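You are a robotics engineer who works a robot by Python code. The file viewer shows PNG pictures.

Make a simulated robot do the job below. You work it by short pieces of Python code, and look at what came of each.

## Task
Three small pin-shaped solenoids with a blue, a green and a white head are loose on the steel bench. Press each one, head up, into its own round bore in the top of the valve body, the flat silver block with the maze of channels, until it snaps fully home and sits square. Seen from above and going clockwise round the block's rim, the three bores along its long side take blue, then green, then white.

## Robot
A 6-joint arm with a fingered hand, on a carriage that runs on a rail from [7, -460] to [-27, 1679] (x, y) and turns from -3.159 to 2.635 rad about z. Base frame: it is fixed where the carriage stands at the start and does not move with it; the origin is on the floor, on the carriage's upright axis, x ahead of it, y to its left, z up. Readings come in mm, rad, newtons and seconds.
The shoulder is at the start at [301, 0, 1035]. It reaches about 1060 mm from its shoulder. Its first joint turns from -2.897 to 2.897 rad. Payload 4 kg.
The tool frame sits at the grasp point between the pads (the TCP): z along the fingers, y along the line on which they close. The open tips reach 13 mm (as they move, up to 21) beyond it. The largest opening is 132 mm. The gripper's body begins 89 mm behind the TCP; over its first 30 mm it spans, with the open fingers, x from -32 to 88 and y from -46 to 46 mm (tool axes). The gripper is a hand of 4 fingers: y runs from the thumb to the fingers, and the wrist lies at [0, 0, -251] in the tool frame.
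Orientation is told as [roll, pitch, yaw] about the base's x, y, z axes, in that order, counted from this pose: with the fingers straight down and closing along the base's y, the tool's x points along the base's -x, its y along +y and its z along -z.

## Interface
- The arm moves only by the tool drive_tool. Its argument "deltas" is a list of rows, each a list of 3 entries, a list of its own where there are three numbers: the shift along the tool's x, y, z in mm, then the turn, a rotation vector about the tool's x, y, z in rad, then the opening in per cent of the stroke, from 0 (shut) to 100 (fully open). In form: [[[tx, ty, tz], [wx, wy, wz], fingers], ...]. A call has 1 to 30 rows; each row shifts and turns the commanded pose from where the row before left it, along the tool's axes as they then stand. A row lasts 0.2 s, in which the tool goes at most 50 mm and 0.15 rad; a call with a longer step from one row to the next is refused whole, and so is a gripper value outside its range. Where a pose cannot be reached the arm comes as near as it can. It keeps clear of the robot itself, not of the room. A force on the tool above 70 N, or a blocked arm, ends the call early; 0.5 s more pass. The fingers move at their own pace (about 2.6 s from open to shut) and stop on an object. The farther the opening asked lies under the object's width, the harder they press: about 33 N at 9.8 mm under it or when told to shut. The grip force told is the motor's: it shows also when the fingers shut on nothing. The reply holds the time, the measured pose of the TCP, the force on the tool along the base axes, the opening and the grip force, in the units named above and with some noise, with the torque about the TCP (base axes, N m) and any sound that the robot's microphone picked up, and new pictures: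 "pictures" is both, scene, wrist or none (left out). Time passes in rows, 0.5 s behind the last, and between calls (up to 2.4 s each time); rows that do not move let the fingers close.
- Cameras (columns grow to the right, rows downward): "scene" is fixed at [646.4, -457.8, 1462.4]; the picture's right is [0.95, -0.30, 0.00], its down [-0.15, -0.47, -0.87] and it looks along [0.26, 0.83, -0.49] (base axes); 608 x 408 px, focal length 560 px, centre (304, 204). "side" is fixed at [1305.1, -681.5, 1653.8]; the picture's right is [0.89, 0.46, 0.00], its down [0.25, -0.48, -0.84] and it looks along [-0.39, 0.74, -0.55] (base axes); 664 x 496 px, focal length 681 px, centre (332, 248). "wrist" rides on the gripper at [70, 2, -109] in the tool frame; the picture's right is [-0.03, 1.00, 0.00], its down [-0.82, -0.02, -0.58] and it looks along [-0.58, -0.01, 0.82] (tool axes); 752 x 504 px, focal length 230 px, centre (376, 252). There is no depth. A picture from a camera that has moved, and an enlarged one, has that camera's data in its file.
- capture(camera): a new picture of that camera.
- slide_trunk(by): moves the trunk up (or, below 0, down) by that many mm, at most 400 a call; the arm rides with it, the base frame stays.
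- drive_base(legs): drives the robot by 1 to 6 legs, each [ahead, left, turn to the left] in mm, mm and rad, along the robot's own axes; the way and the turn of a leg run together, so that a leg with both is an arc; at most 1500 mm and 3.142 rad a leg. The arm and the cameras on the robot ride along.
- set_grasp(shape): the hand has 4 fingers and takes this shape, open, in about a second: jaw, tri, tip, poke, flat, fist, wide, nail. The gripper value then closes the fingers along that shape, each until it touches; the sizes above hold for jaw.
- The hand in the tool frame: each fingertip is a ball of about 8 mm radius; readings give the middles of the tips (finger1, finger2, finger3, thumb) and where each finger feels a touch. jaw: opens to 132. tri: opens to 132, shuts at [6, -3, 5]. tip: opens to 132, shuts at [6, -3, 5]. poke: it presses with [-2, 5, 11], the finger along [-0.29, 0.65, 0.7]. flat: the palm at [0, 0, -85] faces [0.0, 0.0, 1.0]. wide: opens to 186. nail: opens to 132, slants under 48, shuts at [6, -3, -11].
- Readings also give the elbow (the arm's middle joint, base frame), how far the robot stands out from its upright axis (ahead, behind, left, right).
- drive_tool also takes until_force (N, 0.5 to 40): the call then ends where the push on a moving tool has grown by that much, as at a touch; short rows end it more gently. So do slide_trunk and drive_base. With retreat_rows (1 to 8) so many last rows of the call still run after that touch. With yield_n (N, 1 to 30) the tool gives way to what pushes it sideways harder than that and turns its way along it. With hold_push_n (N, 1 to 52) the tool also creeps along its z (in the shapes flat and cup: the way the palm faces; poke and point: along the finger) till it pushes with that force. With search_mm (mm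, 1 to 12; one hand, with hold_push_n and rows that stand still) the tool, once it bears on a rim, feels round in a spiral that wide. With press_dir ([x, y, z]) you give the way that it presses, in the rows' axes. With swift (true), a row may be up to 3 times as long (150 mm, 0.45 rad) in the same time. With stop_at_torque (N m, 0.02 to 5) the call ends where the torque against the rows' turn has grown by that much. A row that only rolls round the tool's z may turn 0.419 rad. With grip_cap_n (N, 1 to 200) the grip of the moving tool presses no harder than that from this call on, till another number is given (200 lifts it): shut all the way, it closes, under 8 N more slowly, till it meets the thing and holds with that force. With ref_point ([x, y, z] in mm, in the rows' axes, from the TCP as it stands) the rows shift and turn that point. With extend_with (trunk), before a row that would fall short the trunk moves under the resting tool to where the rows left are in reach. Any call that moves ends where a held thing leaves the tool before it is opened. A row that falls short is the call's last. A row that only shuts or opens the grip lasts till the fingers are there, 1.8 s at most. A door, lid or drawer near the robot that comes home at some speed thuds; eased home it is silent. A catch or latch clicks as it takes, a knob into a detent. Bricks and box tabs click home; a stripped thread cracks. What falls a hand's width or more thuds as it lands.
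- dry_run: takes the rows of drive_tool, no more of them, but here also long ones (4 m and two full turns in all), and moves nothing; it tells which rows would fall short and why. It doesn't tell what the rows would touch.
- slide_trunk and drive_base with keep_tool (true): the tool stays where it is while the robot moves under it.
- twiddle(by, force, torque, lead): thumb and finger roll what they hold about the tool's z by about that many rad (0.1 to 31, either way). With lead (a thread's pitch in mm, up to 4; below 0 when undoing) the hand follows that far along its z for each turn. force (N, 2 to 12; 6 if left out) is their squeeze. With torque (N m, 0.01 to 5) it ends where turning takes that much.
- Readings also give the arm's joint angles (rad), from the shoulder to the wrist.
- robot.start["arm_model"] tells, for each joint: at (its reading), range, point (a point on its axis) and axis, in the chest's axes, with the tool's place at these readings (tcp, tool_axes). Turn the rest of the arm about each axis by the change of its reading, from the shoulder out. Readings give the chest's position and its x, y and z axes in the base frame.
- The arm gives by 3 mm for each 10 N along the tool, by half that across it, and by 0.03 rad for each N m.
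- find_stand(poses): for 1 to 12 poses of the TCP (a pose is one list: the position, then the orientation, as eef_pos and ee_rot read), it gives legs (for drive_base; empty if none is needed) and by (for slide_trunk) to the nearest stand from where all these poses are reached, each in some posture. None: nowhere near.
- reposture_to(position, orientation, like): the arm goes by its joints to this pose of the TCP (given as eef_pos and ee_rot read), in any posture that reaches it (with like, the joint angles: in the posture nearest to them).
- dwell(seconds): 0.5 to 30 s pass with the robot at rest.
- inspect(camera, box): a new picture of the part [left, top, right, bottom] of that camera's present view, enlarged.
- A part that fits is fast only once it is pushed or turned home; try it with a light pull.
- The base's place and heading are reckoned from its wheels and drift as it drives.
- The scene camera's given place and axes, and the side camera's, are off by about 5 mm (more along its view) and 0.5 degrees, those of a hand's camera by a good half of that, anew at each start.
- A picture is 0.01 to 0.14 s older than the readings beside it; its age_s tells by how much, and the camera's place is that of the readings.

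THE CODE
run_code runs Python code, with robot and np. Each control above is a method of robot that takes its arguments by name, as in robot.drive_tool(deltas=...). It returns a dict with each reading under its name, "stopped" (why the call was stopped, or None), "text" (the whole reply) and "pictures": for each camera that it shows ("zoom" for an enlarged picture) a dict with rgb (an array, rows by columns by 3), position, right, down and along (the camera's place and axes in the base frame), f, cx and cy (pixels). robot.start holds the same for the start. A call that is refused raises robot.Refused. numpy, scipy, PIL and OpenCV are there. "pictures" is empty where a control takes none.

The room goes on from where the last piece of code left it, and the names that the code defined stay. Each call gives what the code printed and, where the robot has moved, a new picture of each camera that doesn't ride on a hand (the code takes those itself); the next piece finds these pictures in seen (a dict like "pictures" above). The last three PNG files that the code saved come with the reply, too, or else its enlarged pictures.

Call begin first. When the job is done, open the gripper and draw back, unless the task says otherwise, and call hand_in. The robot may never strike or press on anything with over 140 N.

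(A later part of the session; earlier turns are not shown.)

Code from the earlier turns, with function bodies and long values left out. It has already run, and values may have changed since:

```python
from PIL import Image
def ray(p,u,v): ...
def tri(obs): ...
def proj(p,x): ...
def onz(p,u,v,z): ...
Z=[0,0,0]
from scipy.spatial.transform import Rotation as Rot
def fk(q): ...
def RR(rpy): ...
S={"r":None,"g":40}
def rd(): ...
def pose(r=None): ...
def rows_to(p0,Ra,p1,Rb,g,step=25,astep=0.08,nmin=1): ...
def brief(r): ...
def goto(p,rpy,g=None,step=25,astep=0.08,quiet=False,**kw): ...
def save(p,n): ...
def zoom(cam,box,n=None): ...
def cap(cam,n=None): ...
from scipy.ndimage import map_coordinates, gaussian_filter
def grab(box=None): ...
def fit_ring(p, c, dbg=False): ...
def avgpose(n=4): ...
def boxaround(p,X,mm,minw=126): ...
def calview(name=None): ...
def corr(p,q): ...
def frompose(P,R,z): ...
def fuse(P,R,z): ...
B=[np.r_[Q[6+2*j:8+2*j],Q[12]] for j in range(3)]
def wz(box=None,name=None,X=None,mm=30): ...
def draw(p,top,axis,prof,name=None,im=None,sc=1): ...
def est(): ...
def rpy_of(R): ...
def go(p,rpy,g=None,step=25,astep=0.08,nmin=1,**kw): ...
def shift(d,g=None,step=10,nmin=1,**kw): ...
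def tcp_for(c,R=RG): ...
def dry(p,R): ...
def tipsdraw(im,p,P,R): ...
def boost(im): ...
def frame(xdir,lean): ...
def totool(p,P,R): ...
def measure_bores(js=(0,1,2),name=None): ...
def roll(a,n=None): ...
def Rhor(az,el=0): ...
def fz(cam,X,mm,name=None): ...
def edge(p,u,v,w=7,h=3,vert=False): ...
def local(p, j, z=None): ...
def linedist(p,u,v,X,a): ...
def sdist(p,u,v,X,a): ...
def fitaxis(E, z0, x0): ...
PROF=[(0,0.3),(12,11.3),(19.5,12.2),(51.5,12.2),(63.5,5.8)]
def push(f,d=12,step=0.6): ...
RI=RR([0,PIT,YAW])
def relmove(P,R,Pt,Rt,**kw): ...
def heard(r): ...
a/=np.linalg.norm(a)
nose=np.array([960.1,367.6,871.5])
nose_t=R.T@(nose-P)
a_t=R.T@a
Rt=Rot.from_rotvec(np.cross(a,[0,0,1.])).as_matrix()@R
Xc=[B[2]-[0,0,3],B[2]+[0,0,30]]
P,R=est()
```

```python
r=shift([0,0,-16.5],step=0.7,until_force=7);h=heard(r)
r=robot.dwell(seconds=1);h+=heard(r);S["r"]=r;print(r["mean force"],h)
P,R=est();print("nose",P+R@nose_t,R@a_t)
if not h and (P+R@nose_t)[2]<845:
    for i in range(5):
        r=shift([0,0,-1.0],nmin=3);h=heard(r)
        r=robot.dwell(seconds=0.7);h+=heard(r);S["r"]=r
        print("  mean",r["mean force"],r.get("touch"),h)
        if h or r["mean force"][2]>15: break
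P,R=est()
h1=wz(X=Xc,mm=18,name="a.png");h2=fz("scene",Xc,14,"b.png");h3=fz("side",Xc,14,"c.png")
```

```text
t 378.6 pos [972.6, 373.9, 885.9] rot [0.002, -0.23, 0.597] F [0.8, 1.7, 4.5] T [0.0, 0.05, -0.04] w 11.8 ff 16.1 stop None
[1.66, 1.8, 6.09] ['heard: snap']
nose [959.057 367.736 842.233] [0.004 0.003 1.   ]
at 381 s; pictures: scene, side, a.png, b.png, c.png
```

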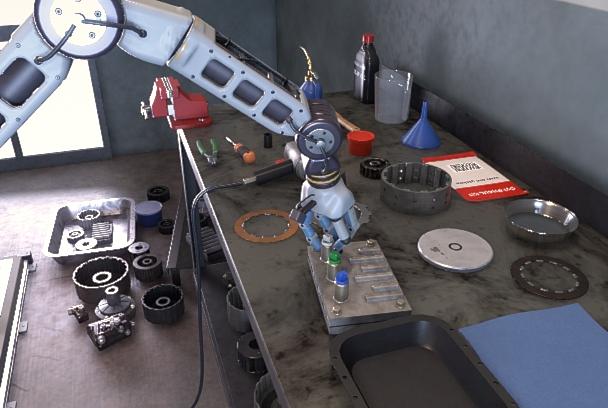

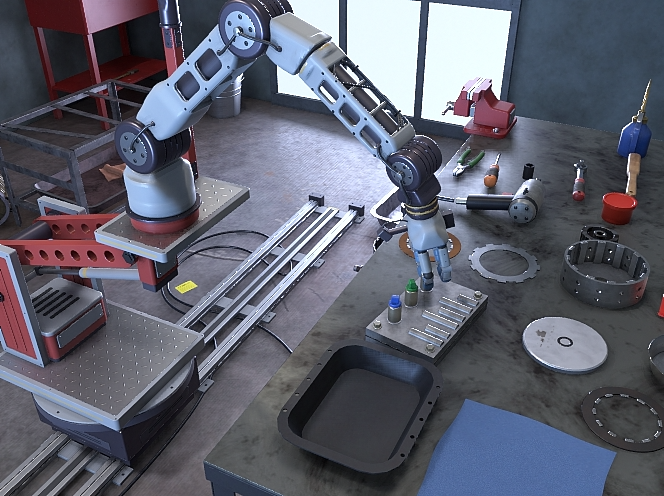

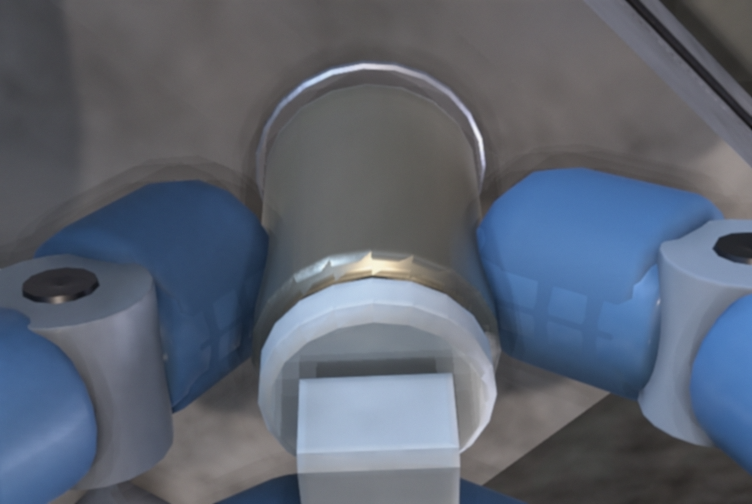

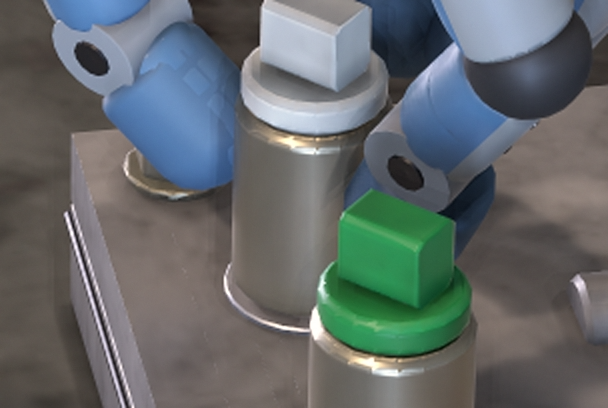

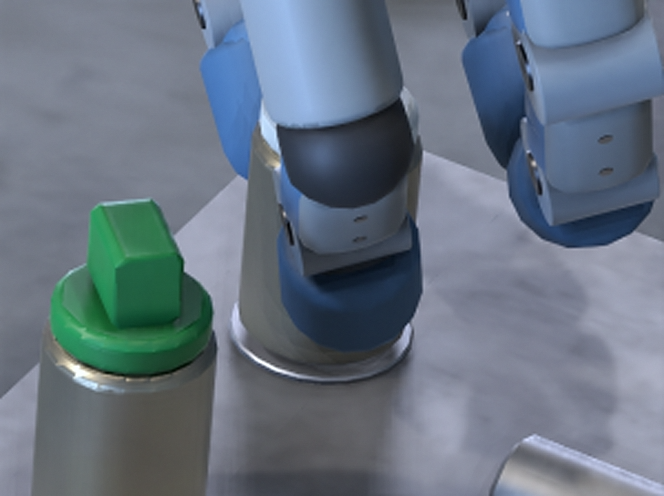

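```python
def pulltest():
    for i in range(12):
        r=shift([0,0,1.2],nmin=2);h=heard(r)
        r=robot.dwell(seconds=0.7);h+=heard(r);S["r"]=r
        print("  mean",r["mean force"],h)
        if r["mean force"][2]<-2.6 or h: break
pulltest()
h2b=fz("scene",Xc,14)
r=shift([0,0,-2.0],nmin=2)
r=robot.drive_tool(deltas=[[Z,Z,g] for g in [18,24,30]]);S["g"]=30;S["r"]=r;brief(r)
r=robot.dwell(seconds=1);S["r"]=r;print(r["fingertips"],r.get("touch"),r["mean force"])
r=shift([0,0,50],step=5,until_force=3)
h2c_=fz("scene",Xc,14)
Image.fromarray(np.hstack([i["rgb"][:,190:440] for i in [h2,h2b,h2c_]])).save("a.png")
```

```text
t 381.2 pos [972.3, 374.8, 887.0] rot [0.002, -0.23, 0.597] F [3.5, 2.5, 4.1] T [-0.01, 0.04, -0.04] w 11.8 ff 16.2 stop None
  mean [3.39, 2.24, 4.24] []
t 382.5 pos [972.3, 374.6, 887.1] rot [0.004, -0.23, 0.597] F [2.6, 3.9, 2.7] T [0.0, 0.03, -0.04] w 11.8 ff 16.1 stop None
  mean [2.6, 5.1, 2.39] []
t 383.8 pos [972.1, 374.7, 887.5] rot [0.003, -0.232, 0.596] F [5.3, 2.6, -1.5] T [0.01, -0.08, -0.01] w 11.8 ff 16.6 stop None
  mean [3.74, 2.98, 0.87] []
t 384.9 pos [972.2, 374.7, 887.4] rot [0.003, -0.23, 0.595] F [2.1, 3.2, 0.8] T [0.02, 0.02, 0.0] w 11.8 ff 16.3 stop None
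  mean [2.15, 2.86, 0.43] []
t 386.1 pos [972.2, 374.7, 887.5] rot [0.002, -0.229, 0.594] F [1.0, 3.2, -1.3] T [0.05, -0.07, -0.05] w 11.8 ff 15.8 stop None
  mean [1.87, 2.89, -1.25] []
t 387.7 pos [972.4, 374.4, 887.4] rot [0.003, -0.231, 0.598] F [1.7, 1.8, -3.3] T [0.05, -0.08, -0.03] w 11.6 ff 16.2 stop None
  mean [2.0, 2.44, -3.5] []
t 389.3 pos [972.4, 374.4, 887.2] rot [0.003, -0.231, 0.598] F [2.6, 4.3, -2.5] T [0.06, -0.01, -0.01] w 11.6 ff 16.2 stop None
t 391.5 pos [972.1, 373.9, 887.9] rot [0.002, -0.231, 0.596] F [-0.1, 0.1, -0.6] T [-0.01, -0.02, -0.02] w 38.4 ff 0.0 stop None
[[18.5, 27.8, 4.9], [-17.8, 28.7, 6.2], [-17.4, -28.0, 5.6], [18.3, -28.0, 5.0]] None [0.06, -0.1, -0.16]
t 395.0 pos [972.1, 373.5, 938.5] rot [0.002, -0.231, 0.596] F [0.4, 0.5, -0.2] T [-0.01, -0.04, 0.0] w 38.4 ff 0.1 stop None
at 395 s; pictures: scene, side, a.png
```

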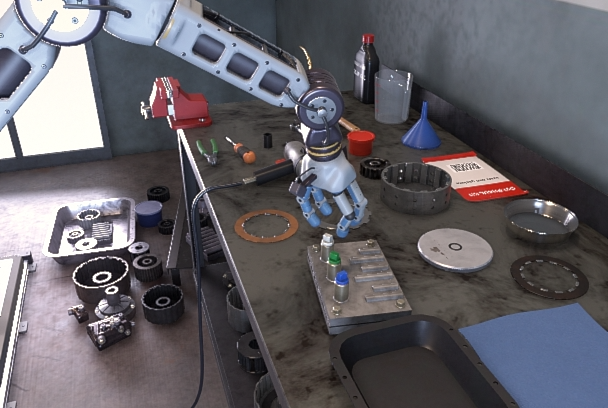

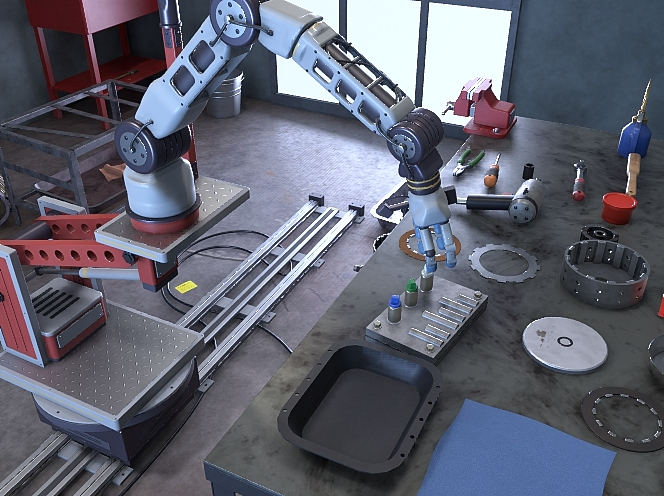

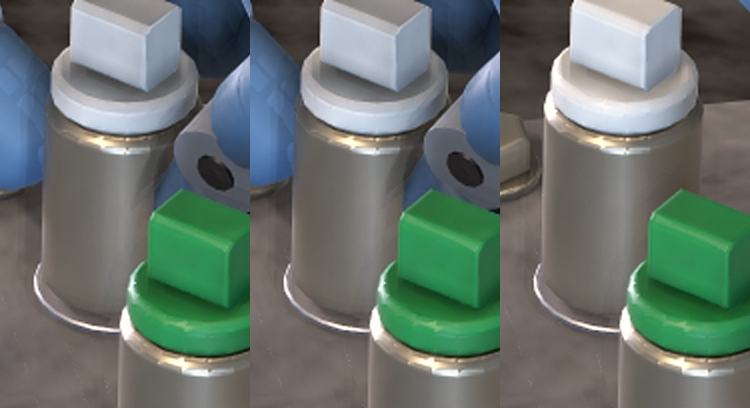

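```python
shift([0,0,10],step=5)
GT=np.r_[B[1][:2],907.2]
PINC=np.array([18.0,1.0,5.0])
go(GT+[0,0,35]-RI@PINC,RI,20,step=10)
robot.dwell(seconds=1)
go(GT+[0,0,14]-RI@PINC,RI,20,step=5,until_force=3)
P,R=est()
relmove(P,R,GT-[0,0,2.8]-RI@PINC,RI,step=2,until_force=2.5)
P,R=est();print(R.T@(GT-[0,0,2.8]-P),S["r"]["mean force"],S["r"].get("touch"))
Xc=[B[1],GT]
g2=wz(X=Xc,mm=26);im=draw(g2,GT,[0,0,1],PROF);tipsdraw(im,g2,P,R);Image.fromarray(im).save("a.png")
h2=fz("scene",Xc,30,"b.png");h3=fz("side",Xc,30,"c.png")
```

```text
t 395.9 pos [972.0, 372.6, 948.0] rot [0.002, -0.231, 0.596] F [0.2, 0.0, -0.1] T [0.04, -0.01, 0.03] w 38.4 ff 0.0 stop None
t 397.9 pos [963.6, 316.4, 951.0] rot [-0.002, -0.225, 0.598] F [-0.2, -0.9, 1.3] T [0.03, 0.02, 0.0] w 25.7 ff 0.1 stop None
t 400.6 pos [966.5, 317.0, 930.6] rot [-0.002, -0.223, 0.598] F [-0.7, -0.1, -0.3] T [-0.01, -0.02, -0.01] w 25.7 ff 0.0 stop None
t 403.2 pos [965.0, 316.8, 912.7] rot [-0.002, -0.219, 0.603] F [0.1, -0.2, 1.0] T [-0.01, -0.03, 0.0] w 25.7 ff 0.1 stop None
[18.381  1.147  5.134] [0.17, 0.39, -0.42] None
at 404 s; pictures: scene, side, a.png, b.png, c.png
```

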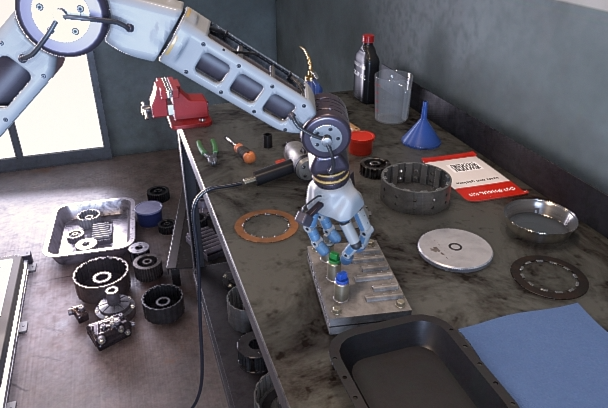

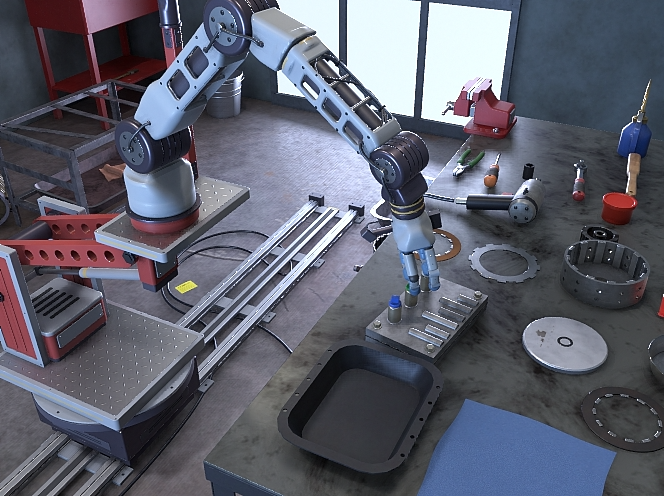

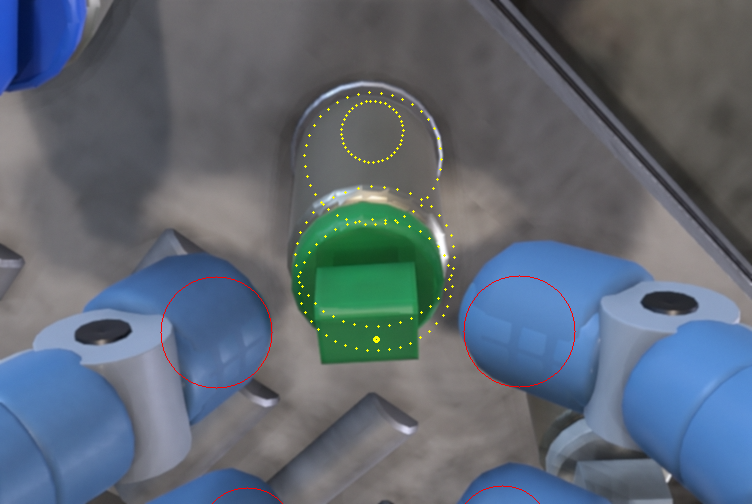

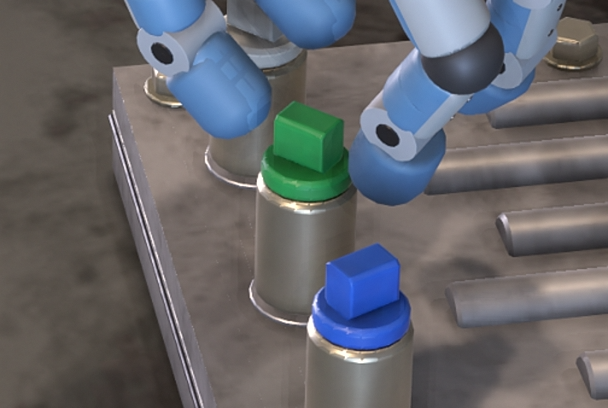

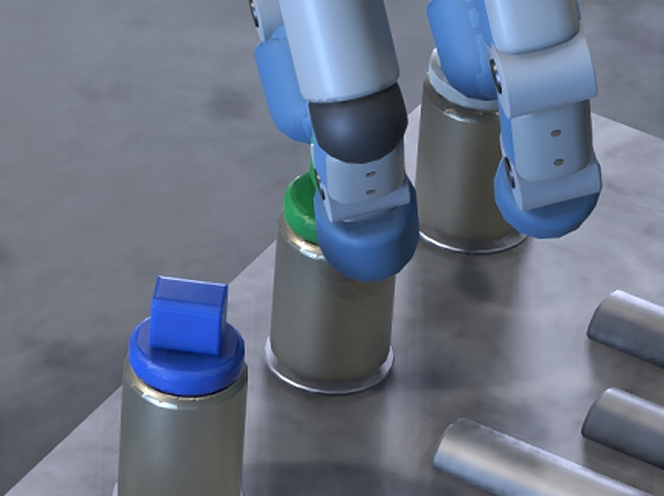

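```python
r=robot.drive_tool(deltas=[[Z,Z,0]],grip_cap_n=7);S["g"]=0
r=robot.dwell(seconds=1.5);brief(r);print(r["mean force"],r["fingertips"],r.get("touch"));S["r"]=r
r=robot.drive_tool(deltas=[[Z,Z,0]]*3,grip_cap_n=12);S["r"]=r
k0=fz("side",Xc,14)
for i in range(6):
    r=shift([0,0,1.0],nmin=2);h=heard(r)
    r=robot.dwell(seconds=0.7);h+=heard(r);S["r"]=r
    print("  mean",r["mean force"],h,r.get("touch"))
    if r["mean force"][2]<-2.6 or h: break
k1=fz("side",Xc,14)
r=shift([0,0,-1.5],nmin=2)
r=robot.drive_tool(deltas=[[Z,Z,g] for g in [12,17,21]]);S["g"]=21;S["r"]=r;brief(r)
r=robot.dwell(seconds=1);S["r"]=r;print(r["fingertips"],r.get("touch"),r["mean force"])
r=shift([0,0,45],step=5,until_force=3)
k2=fz("side",Xc,14)
Image.fromarray(np.hstack([i["rgb"][:,210:470] for i in [k0,k1,k2]])).save("a.png")
```

```text
t 406.5 pos [965.1, 316.6, 912.6] rot [-0.002, -0.219, 0.603] F [0.4, 0.7, -0.9] T [0.04, -0.02, -0.04] w 5.4 ff 7.3 stop None
[0.11, 0.19, 0.27] [[18.3, 12.6, 5.2], [-17.8, 5.9, 4.0], [-17.9, -5.1, 5.0], [17.6, -12.3, 4.3]] [[18.4, 9.5, 8.0], None, None, [18.9, -6.6, 4.7]]
t 408.3 pos [965.0, 316.7, 912.7] rot [0.0, -0.219, 0.603] F [-0.9, 0.6, 0.2] T [0.06, 0.0, 0.01] w 4.9 ff 11.6 stop None
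  mean [-0.53, -0.16, -0.53] [] [[19.8, 9.4, 9.8], None, None, [18.0, -7.1, 4.1]]
t 409.8 pos [964.1, 317.2, 913.7] rot [-0.002, -0.221, 0.601] F [1.1, 1.2, -2.9] T [0.08, -0.06, 0.0] w 4.7 ff 12.1 stop None
  mean [1.2, 1.37, -3.18] [] [[19.6, 8.9, 9.5], None, None, [18.4, -7.2, 4.3]]
t 410.9 pos [964.3, 317.1, 913.7] rot [0.0, -0.219, 0.6] F [-1.0, 0.4, -1.3] T [0.08, -0.03, -0.02] w 4.7 ff 12.0 stop None
t 413.6 pos [964.2, 317.0, 913.6] rot [-0.003, -0.219, 0.603] F [-0.6, 0.0, -0.1] T [0.0, 0.01, 0.02] w 26.1 ff 0.0 stop None
[[17.8, 21.7, 6.1], [-17.7, 22.3, 5.6], [-17.3, -21.2, 5.5], [17.6, -21.8, 4.7]] None [0.04, 0.16, -0.14]
t 416.8 pos [963.9, 317.4, 959.0] rot [-0.004, -0.219, 0.603] F [-0.7, 0.4, 1.1] T [0.03, 0.0, 0.03] w 26.1 ff 0.1 stop None
at 417 s; pictures: scene, side, a.png
```

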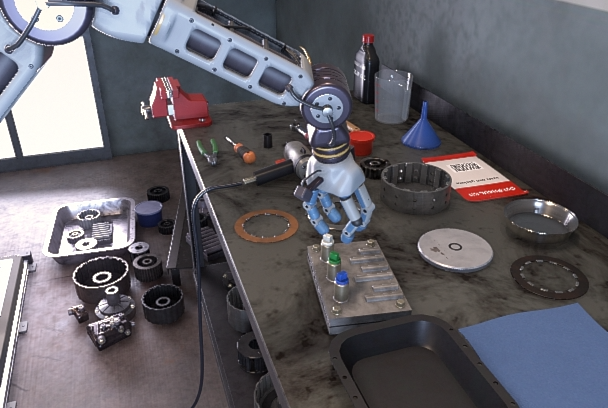

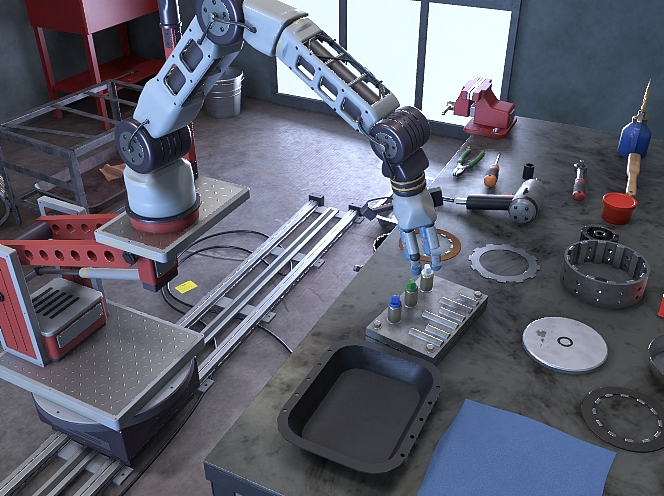

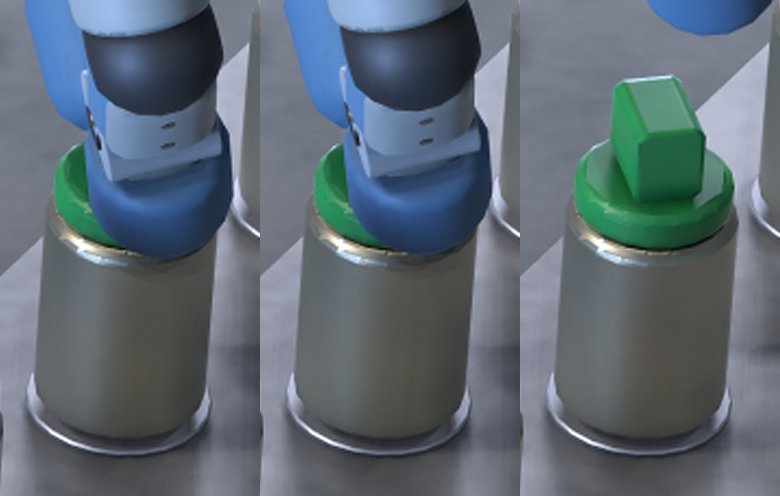

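```python
go([990,308,1000],[0,0,0],100,step=15,grip_cap_n=200)
est();tv=wz(X=[B[0],B[2],B[0]+[0,0,52],B[2]+[0,0,52]],mm=45,name="a.png")
go([680,340,1080],[0,0,0],100,step=30)
robot.dwell(seconds=3)
Xc=[B[0],B[2],B[0]+[0,0,52],B[2]+[0,0,52]]
f3=fz("side",Xc,20);im=f3["rgb"].copy()
for j in range(3):
    pj=local(f3,j) if False else f3
    draw(pj,np.r_[B[j][:2]+[0.3,-0.7],907.2],[0,0,1],[(0,0.3),(19.5,12.2)],im=im)
Image.fromarray(im).save("b.png")
now=cap("scene")["rgb"].astype(float);st0=robot.start["pictures"]["scene"]["rgb"].astype(float)
d=gaussian_filter(np.abs(now*st0[:,300:].mean()/now[:,300:].mean()-st0).mean(2),1)
Image.fromarray(np.clip(d*5,0,255).astype(np.uint8)).save("c.png")
brief(rd())
```

```text
t 419.3 pos [992.6, 307.5, 999.9] rot [0.001, 0.0, -0.003] F [0.8, 0.1, 0.8] T [0.0, -0.02, -0.01] w 131.4 ff 0.0 stop None
t 422.9 pos [680.2, 338.3, 1080.4] rot [-0.006, 0.004, -0.001] F [-0.1, -0.7, 1.0] T [-0.03, -0.03, 0.0] w 131.9 ff 0.1 stop None
t 426.4 pos [680.6, 338.3, 1080.4] rot [-0.005, 0.006, 0.0] F [0.0, 0.0, 0.7] T [-0.03, 0.0, 0.0] w 131.9 ff 0.3 stop None
at 426 s; pictures: scene, side, a.png, b.png, c.png
```

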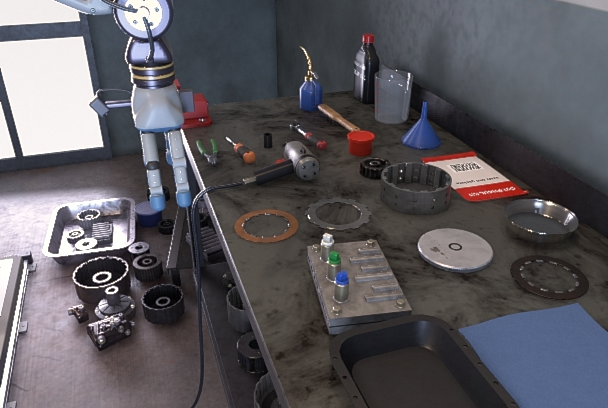

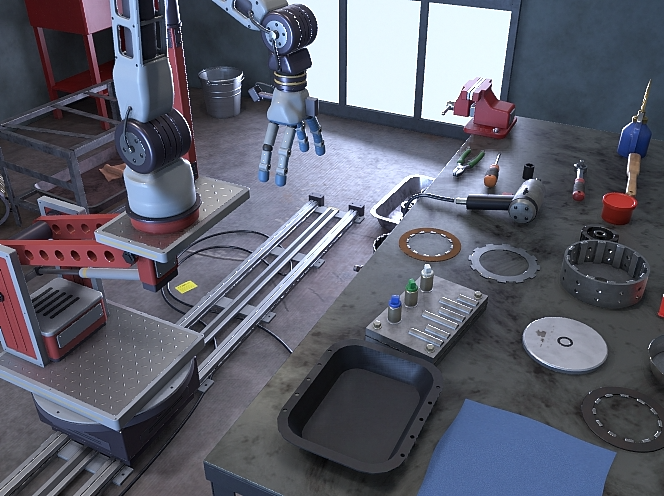

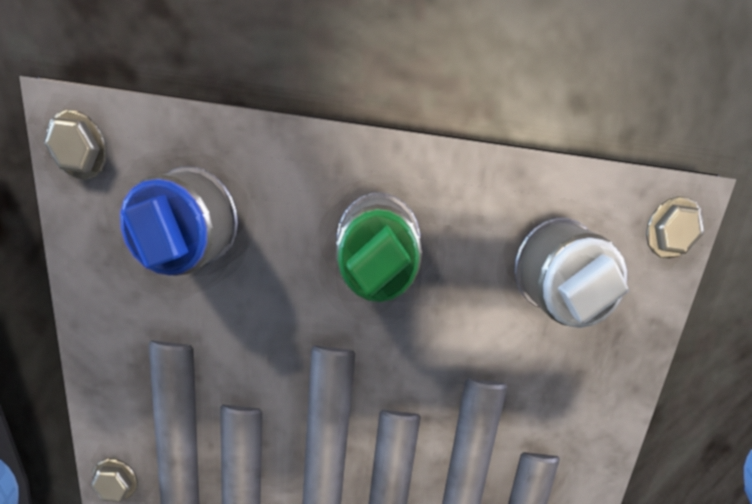

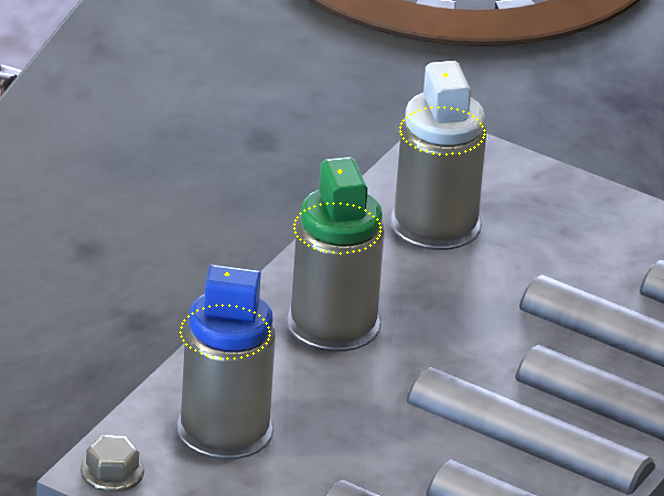

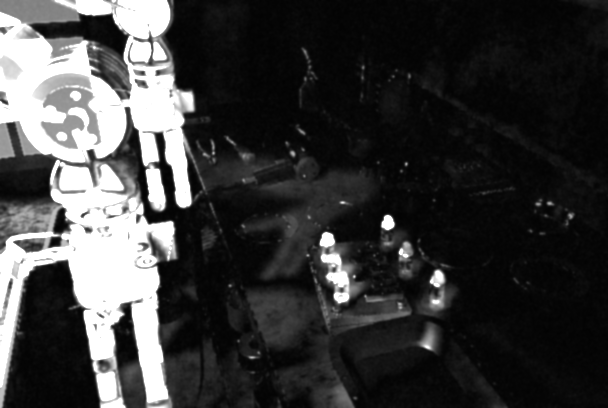

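Request:
hand_in()

```text
Handed in.
```

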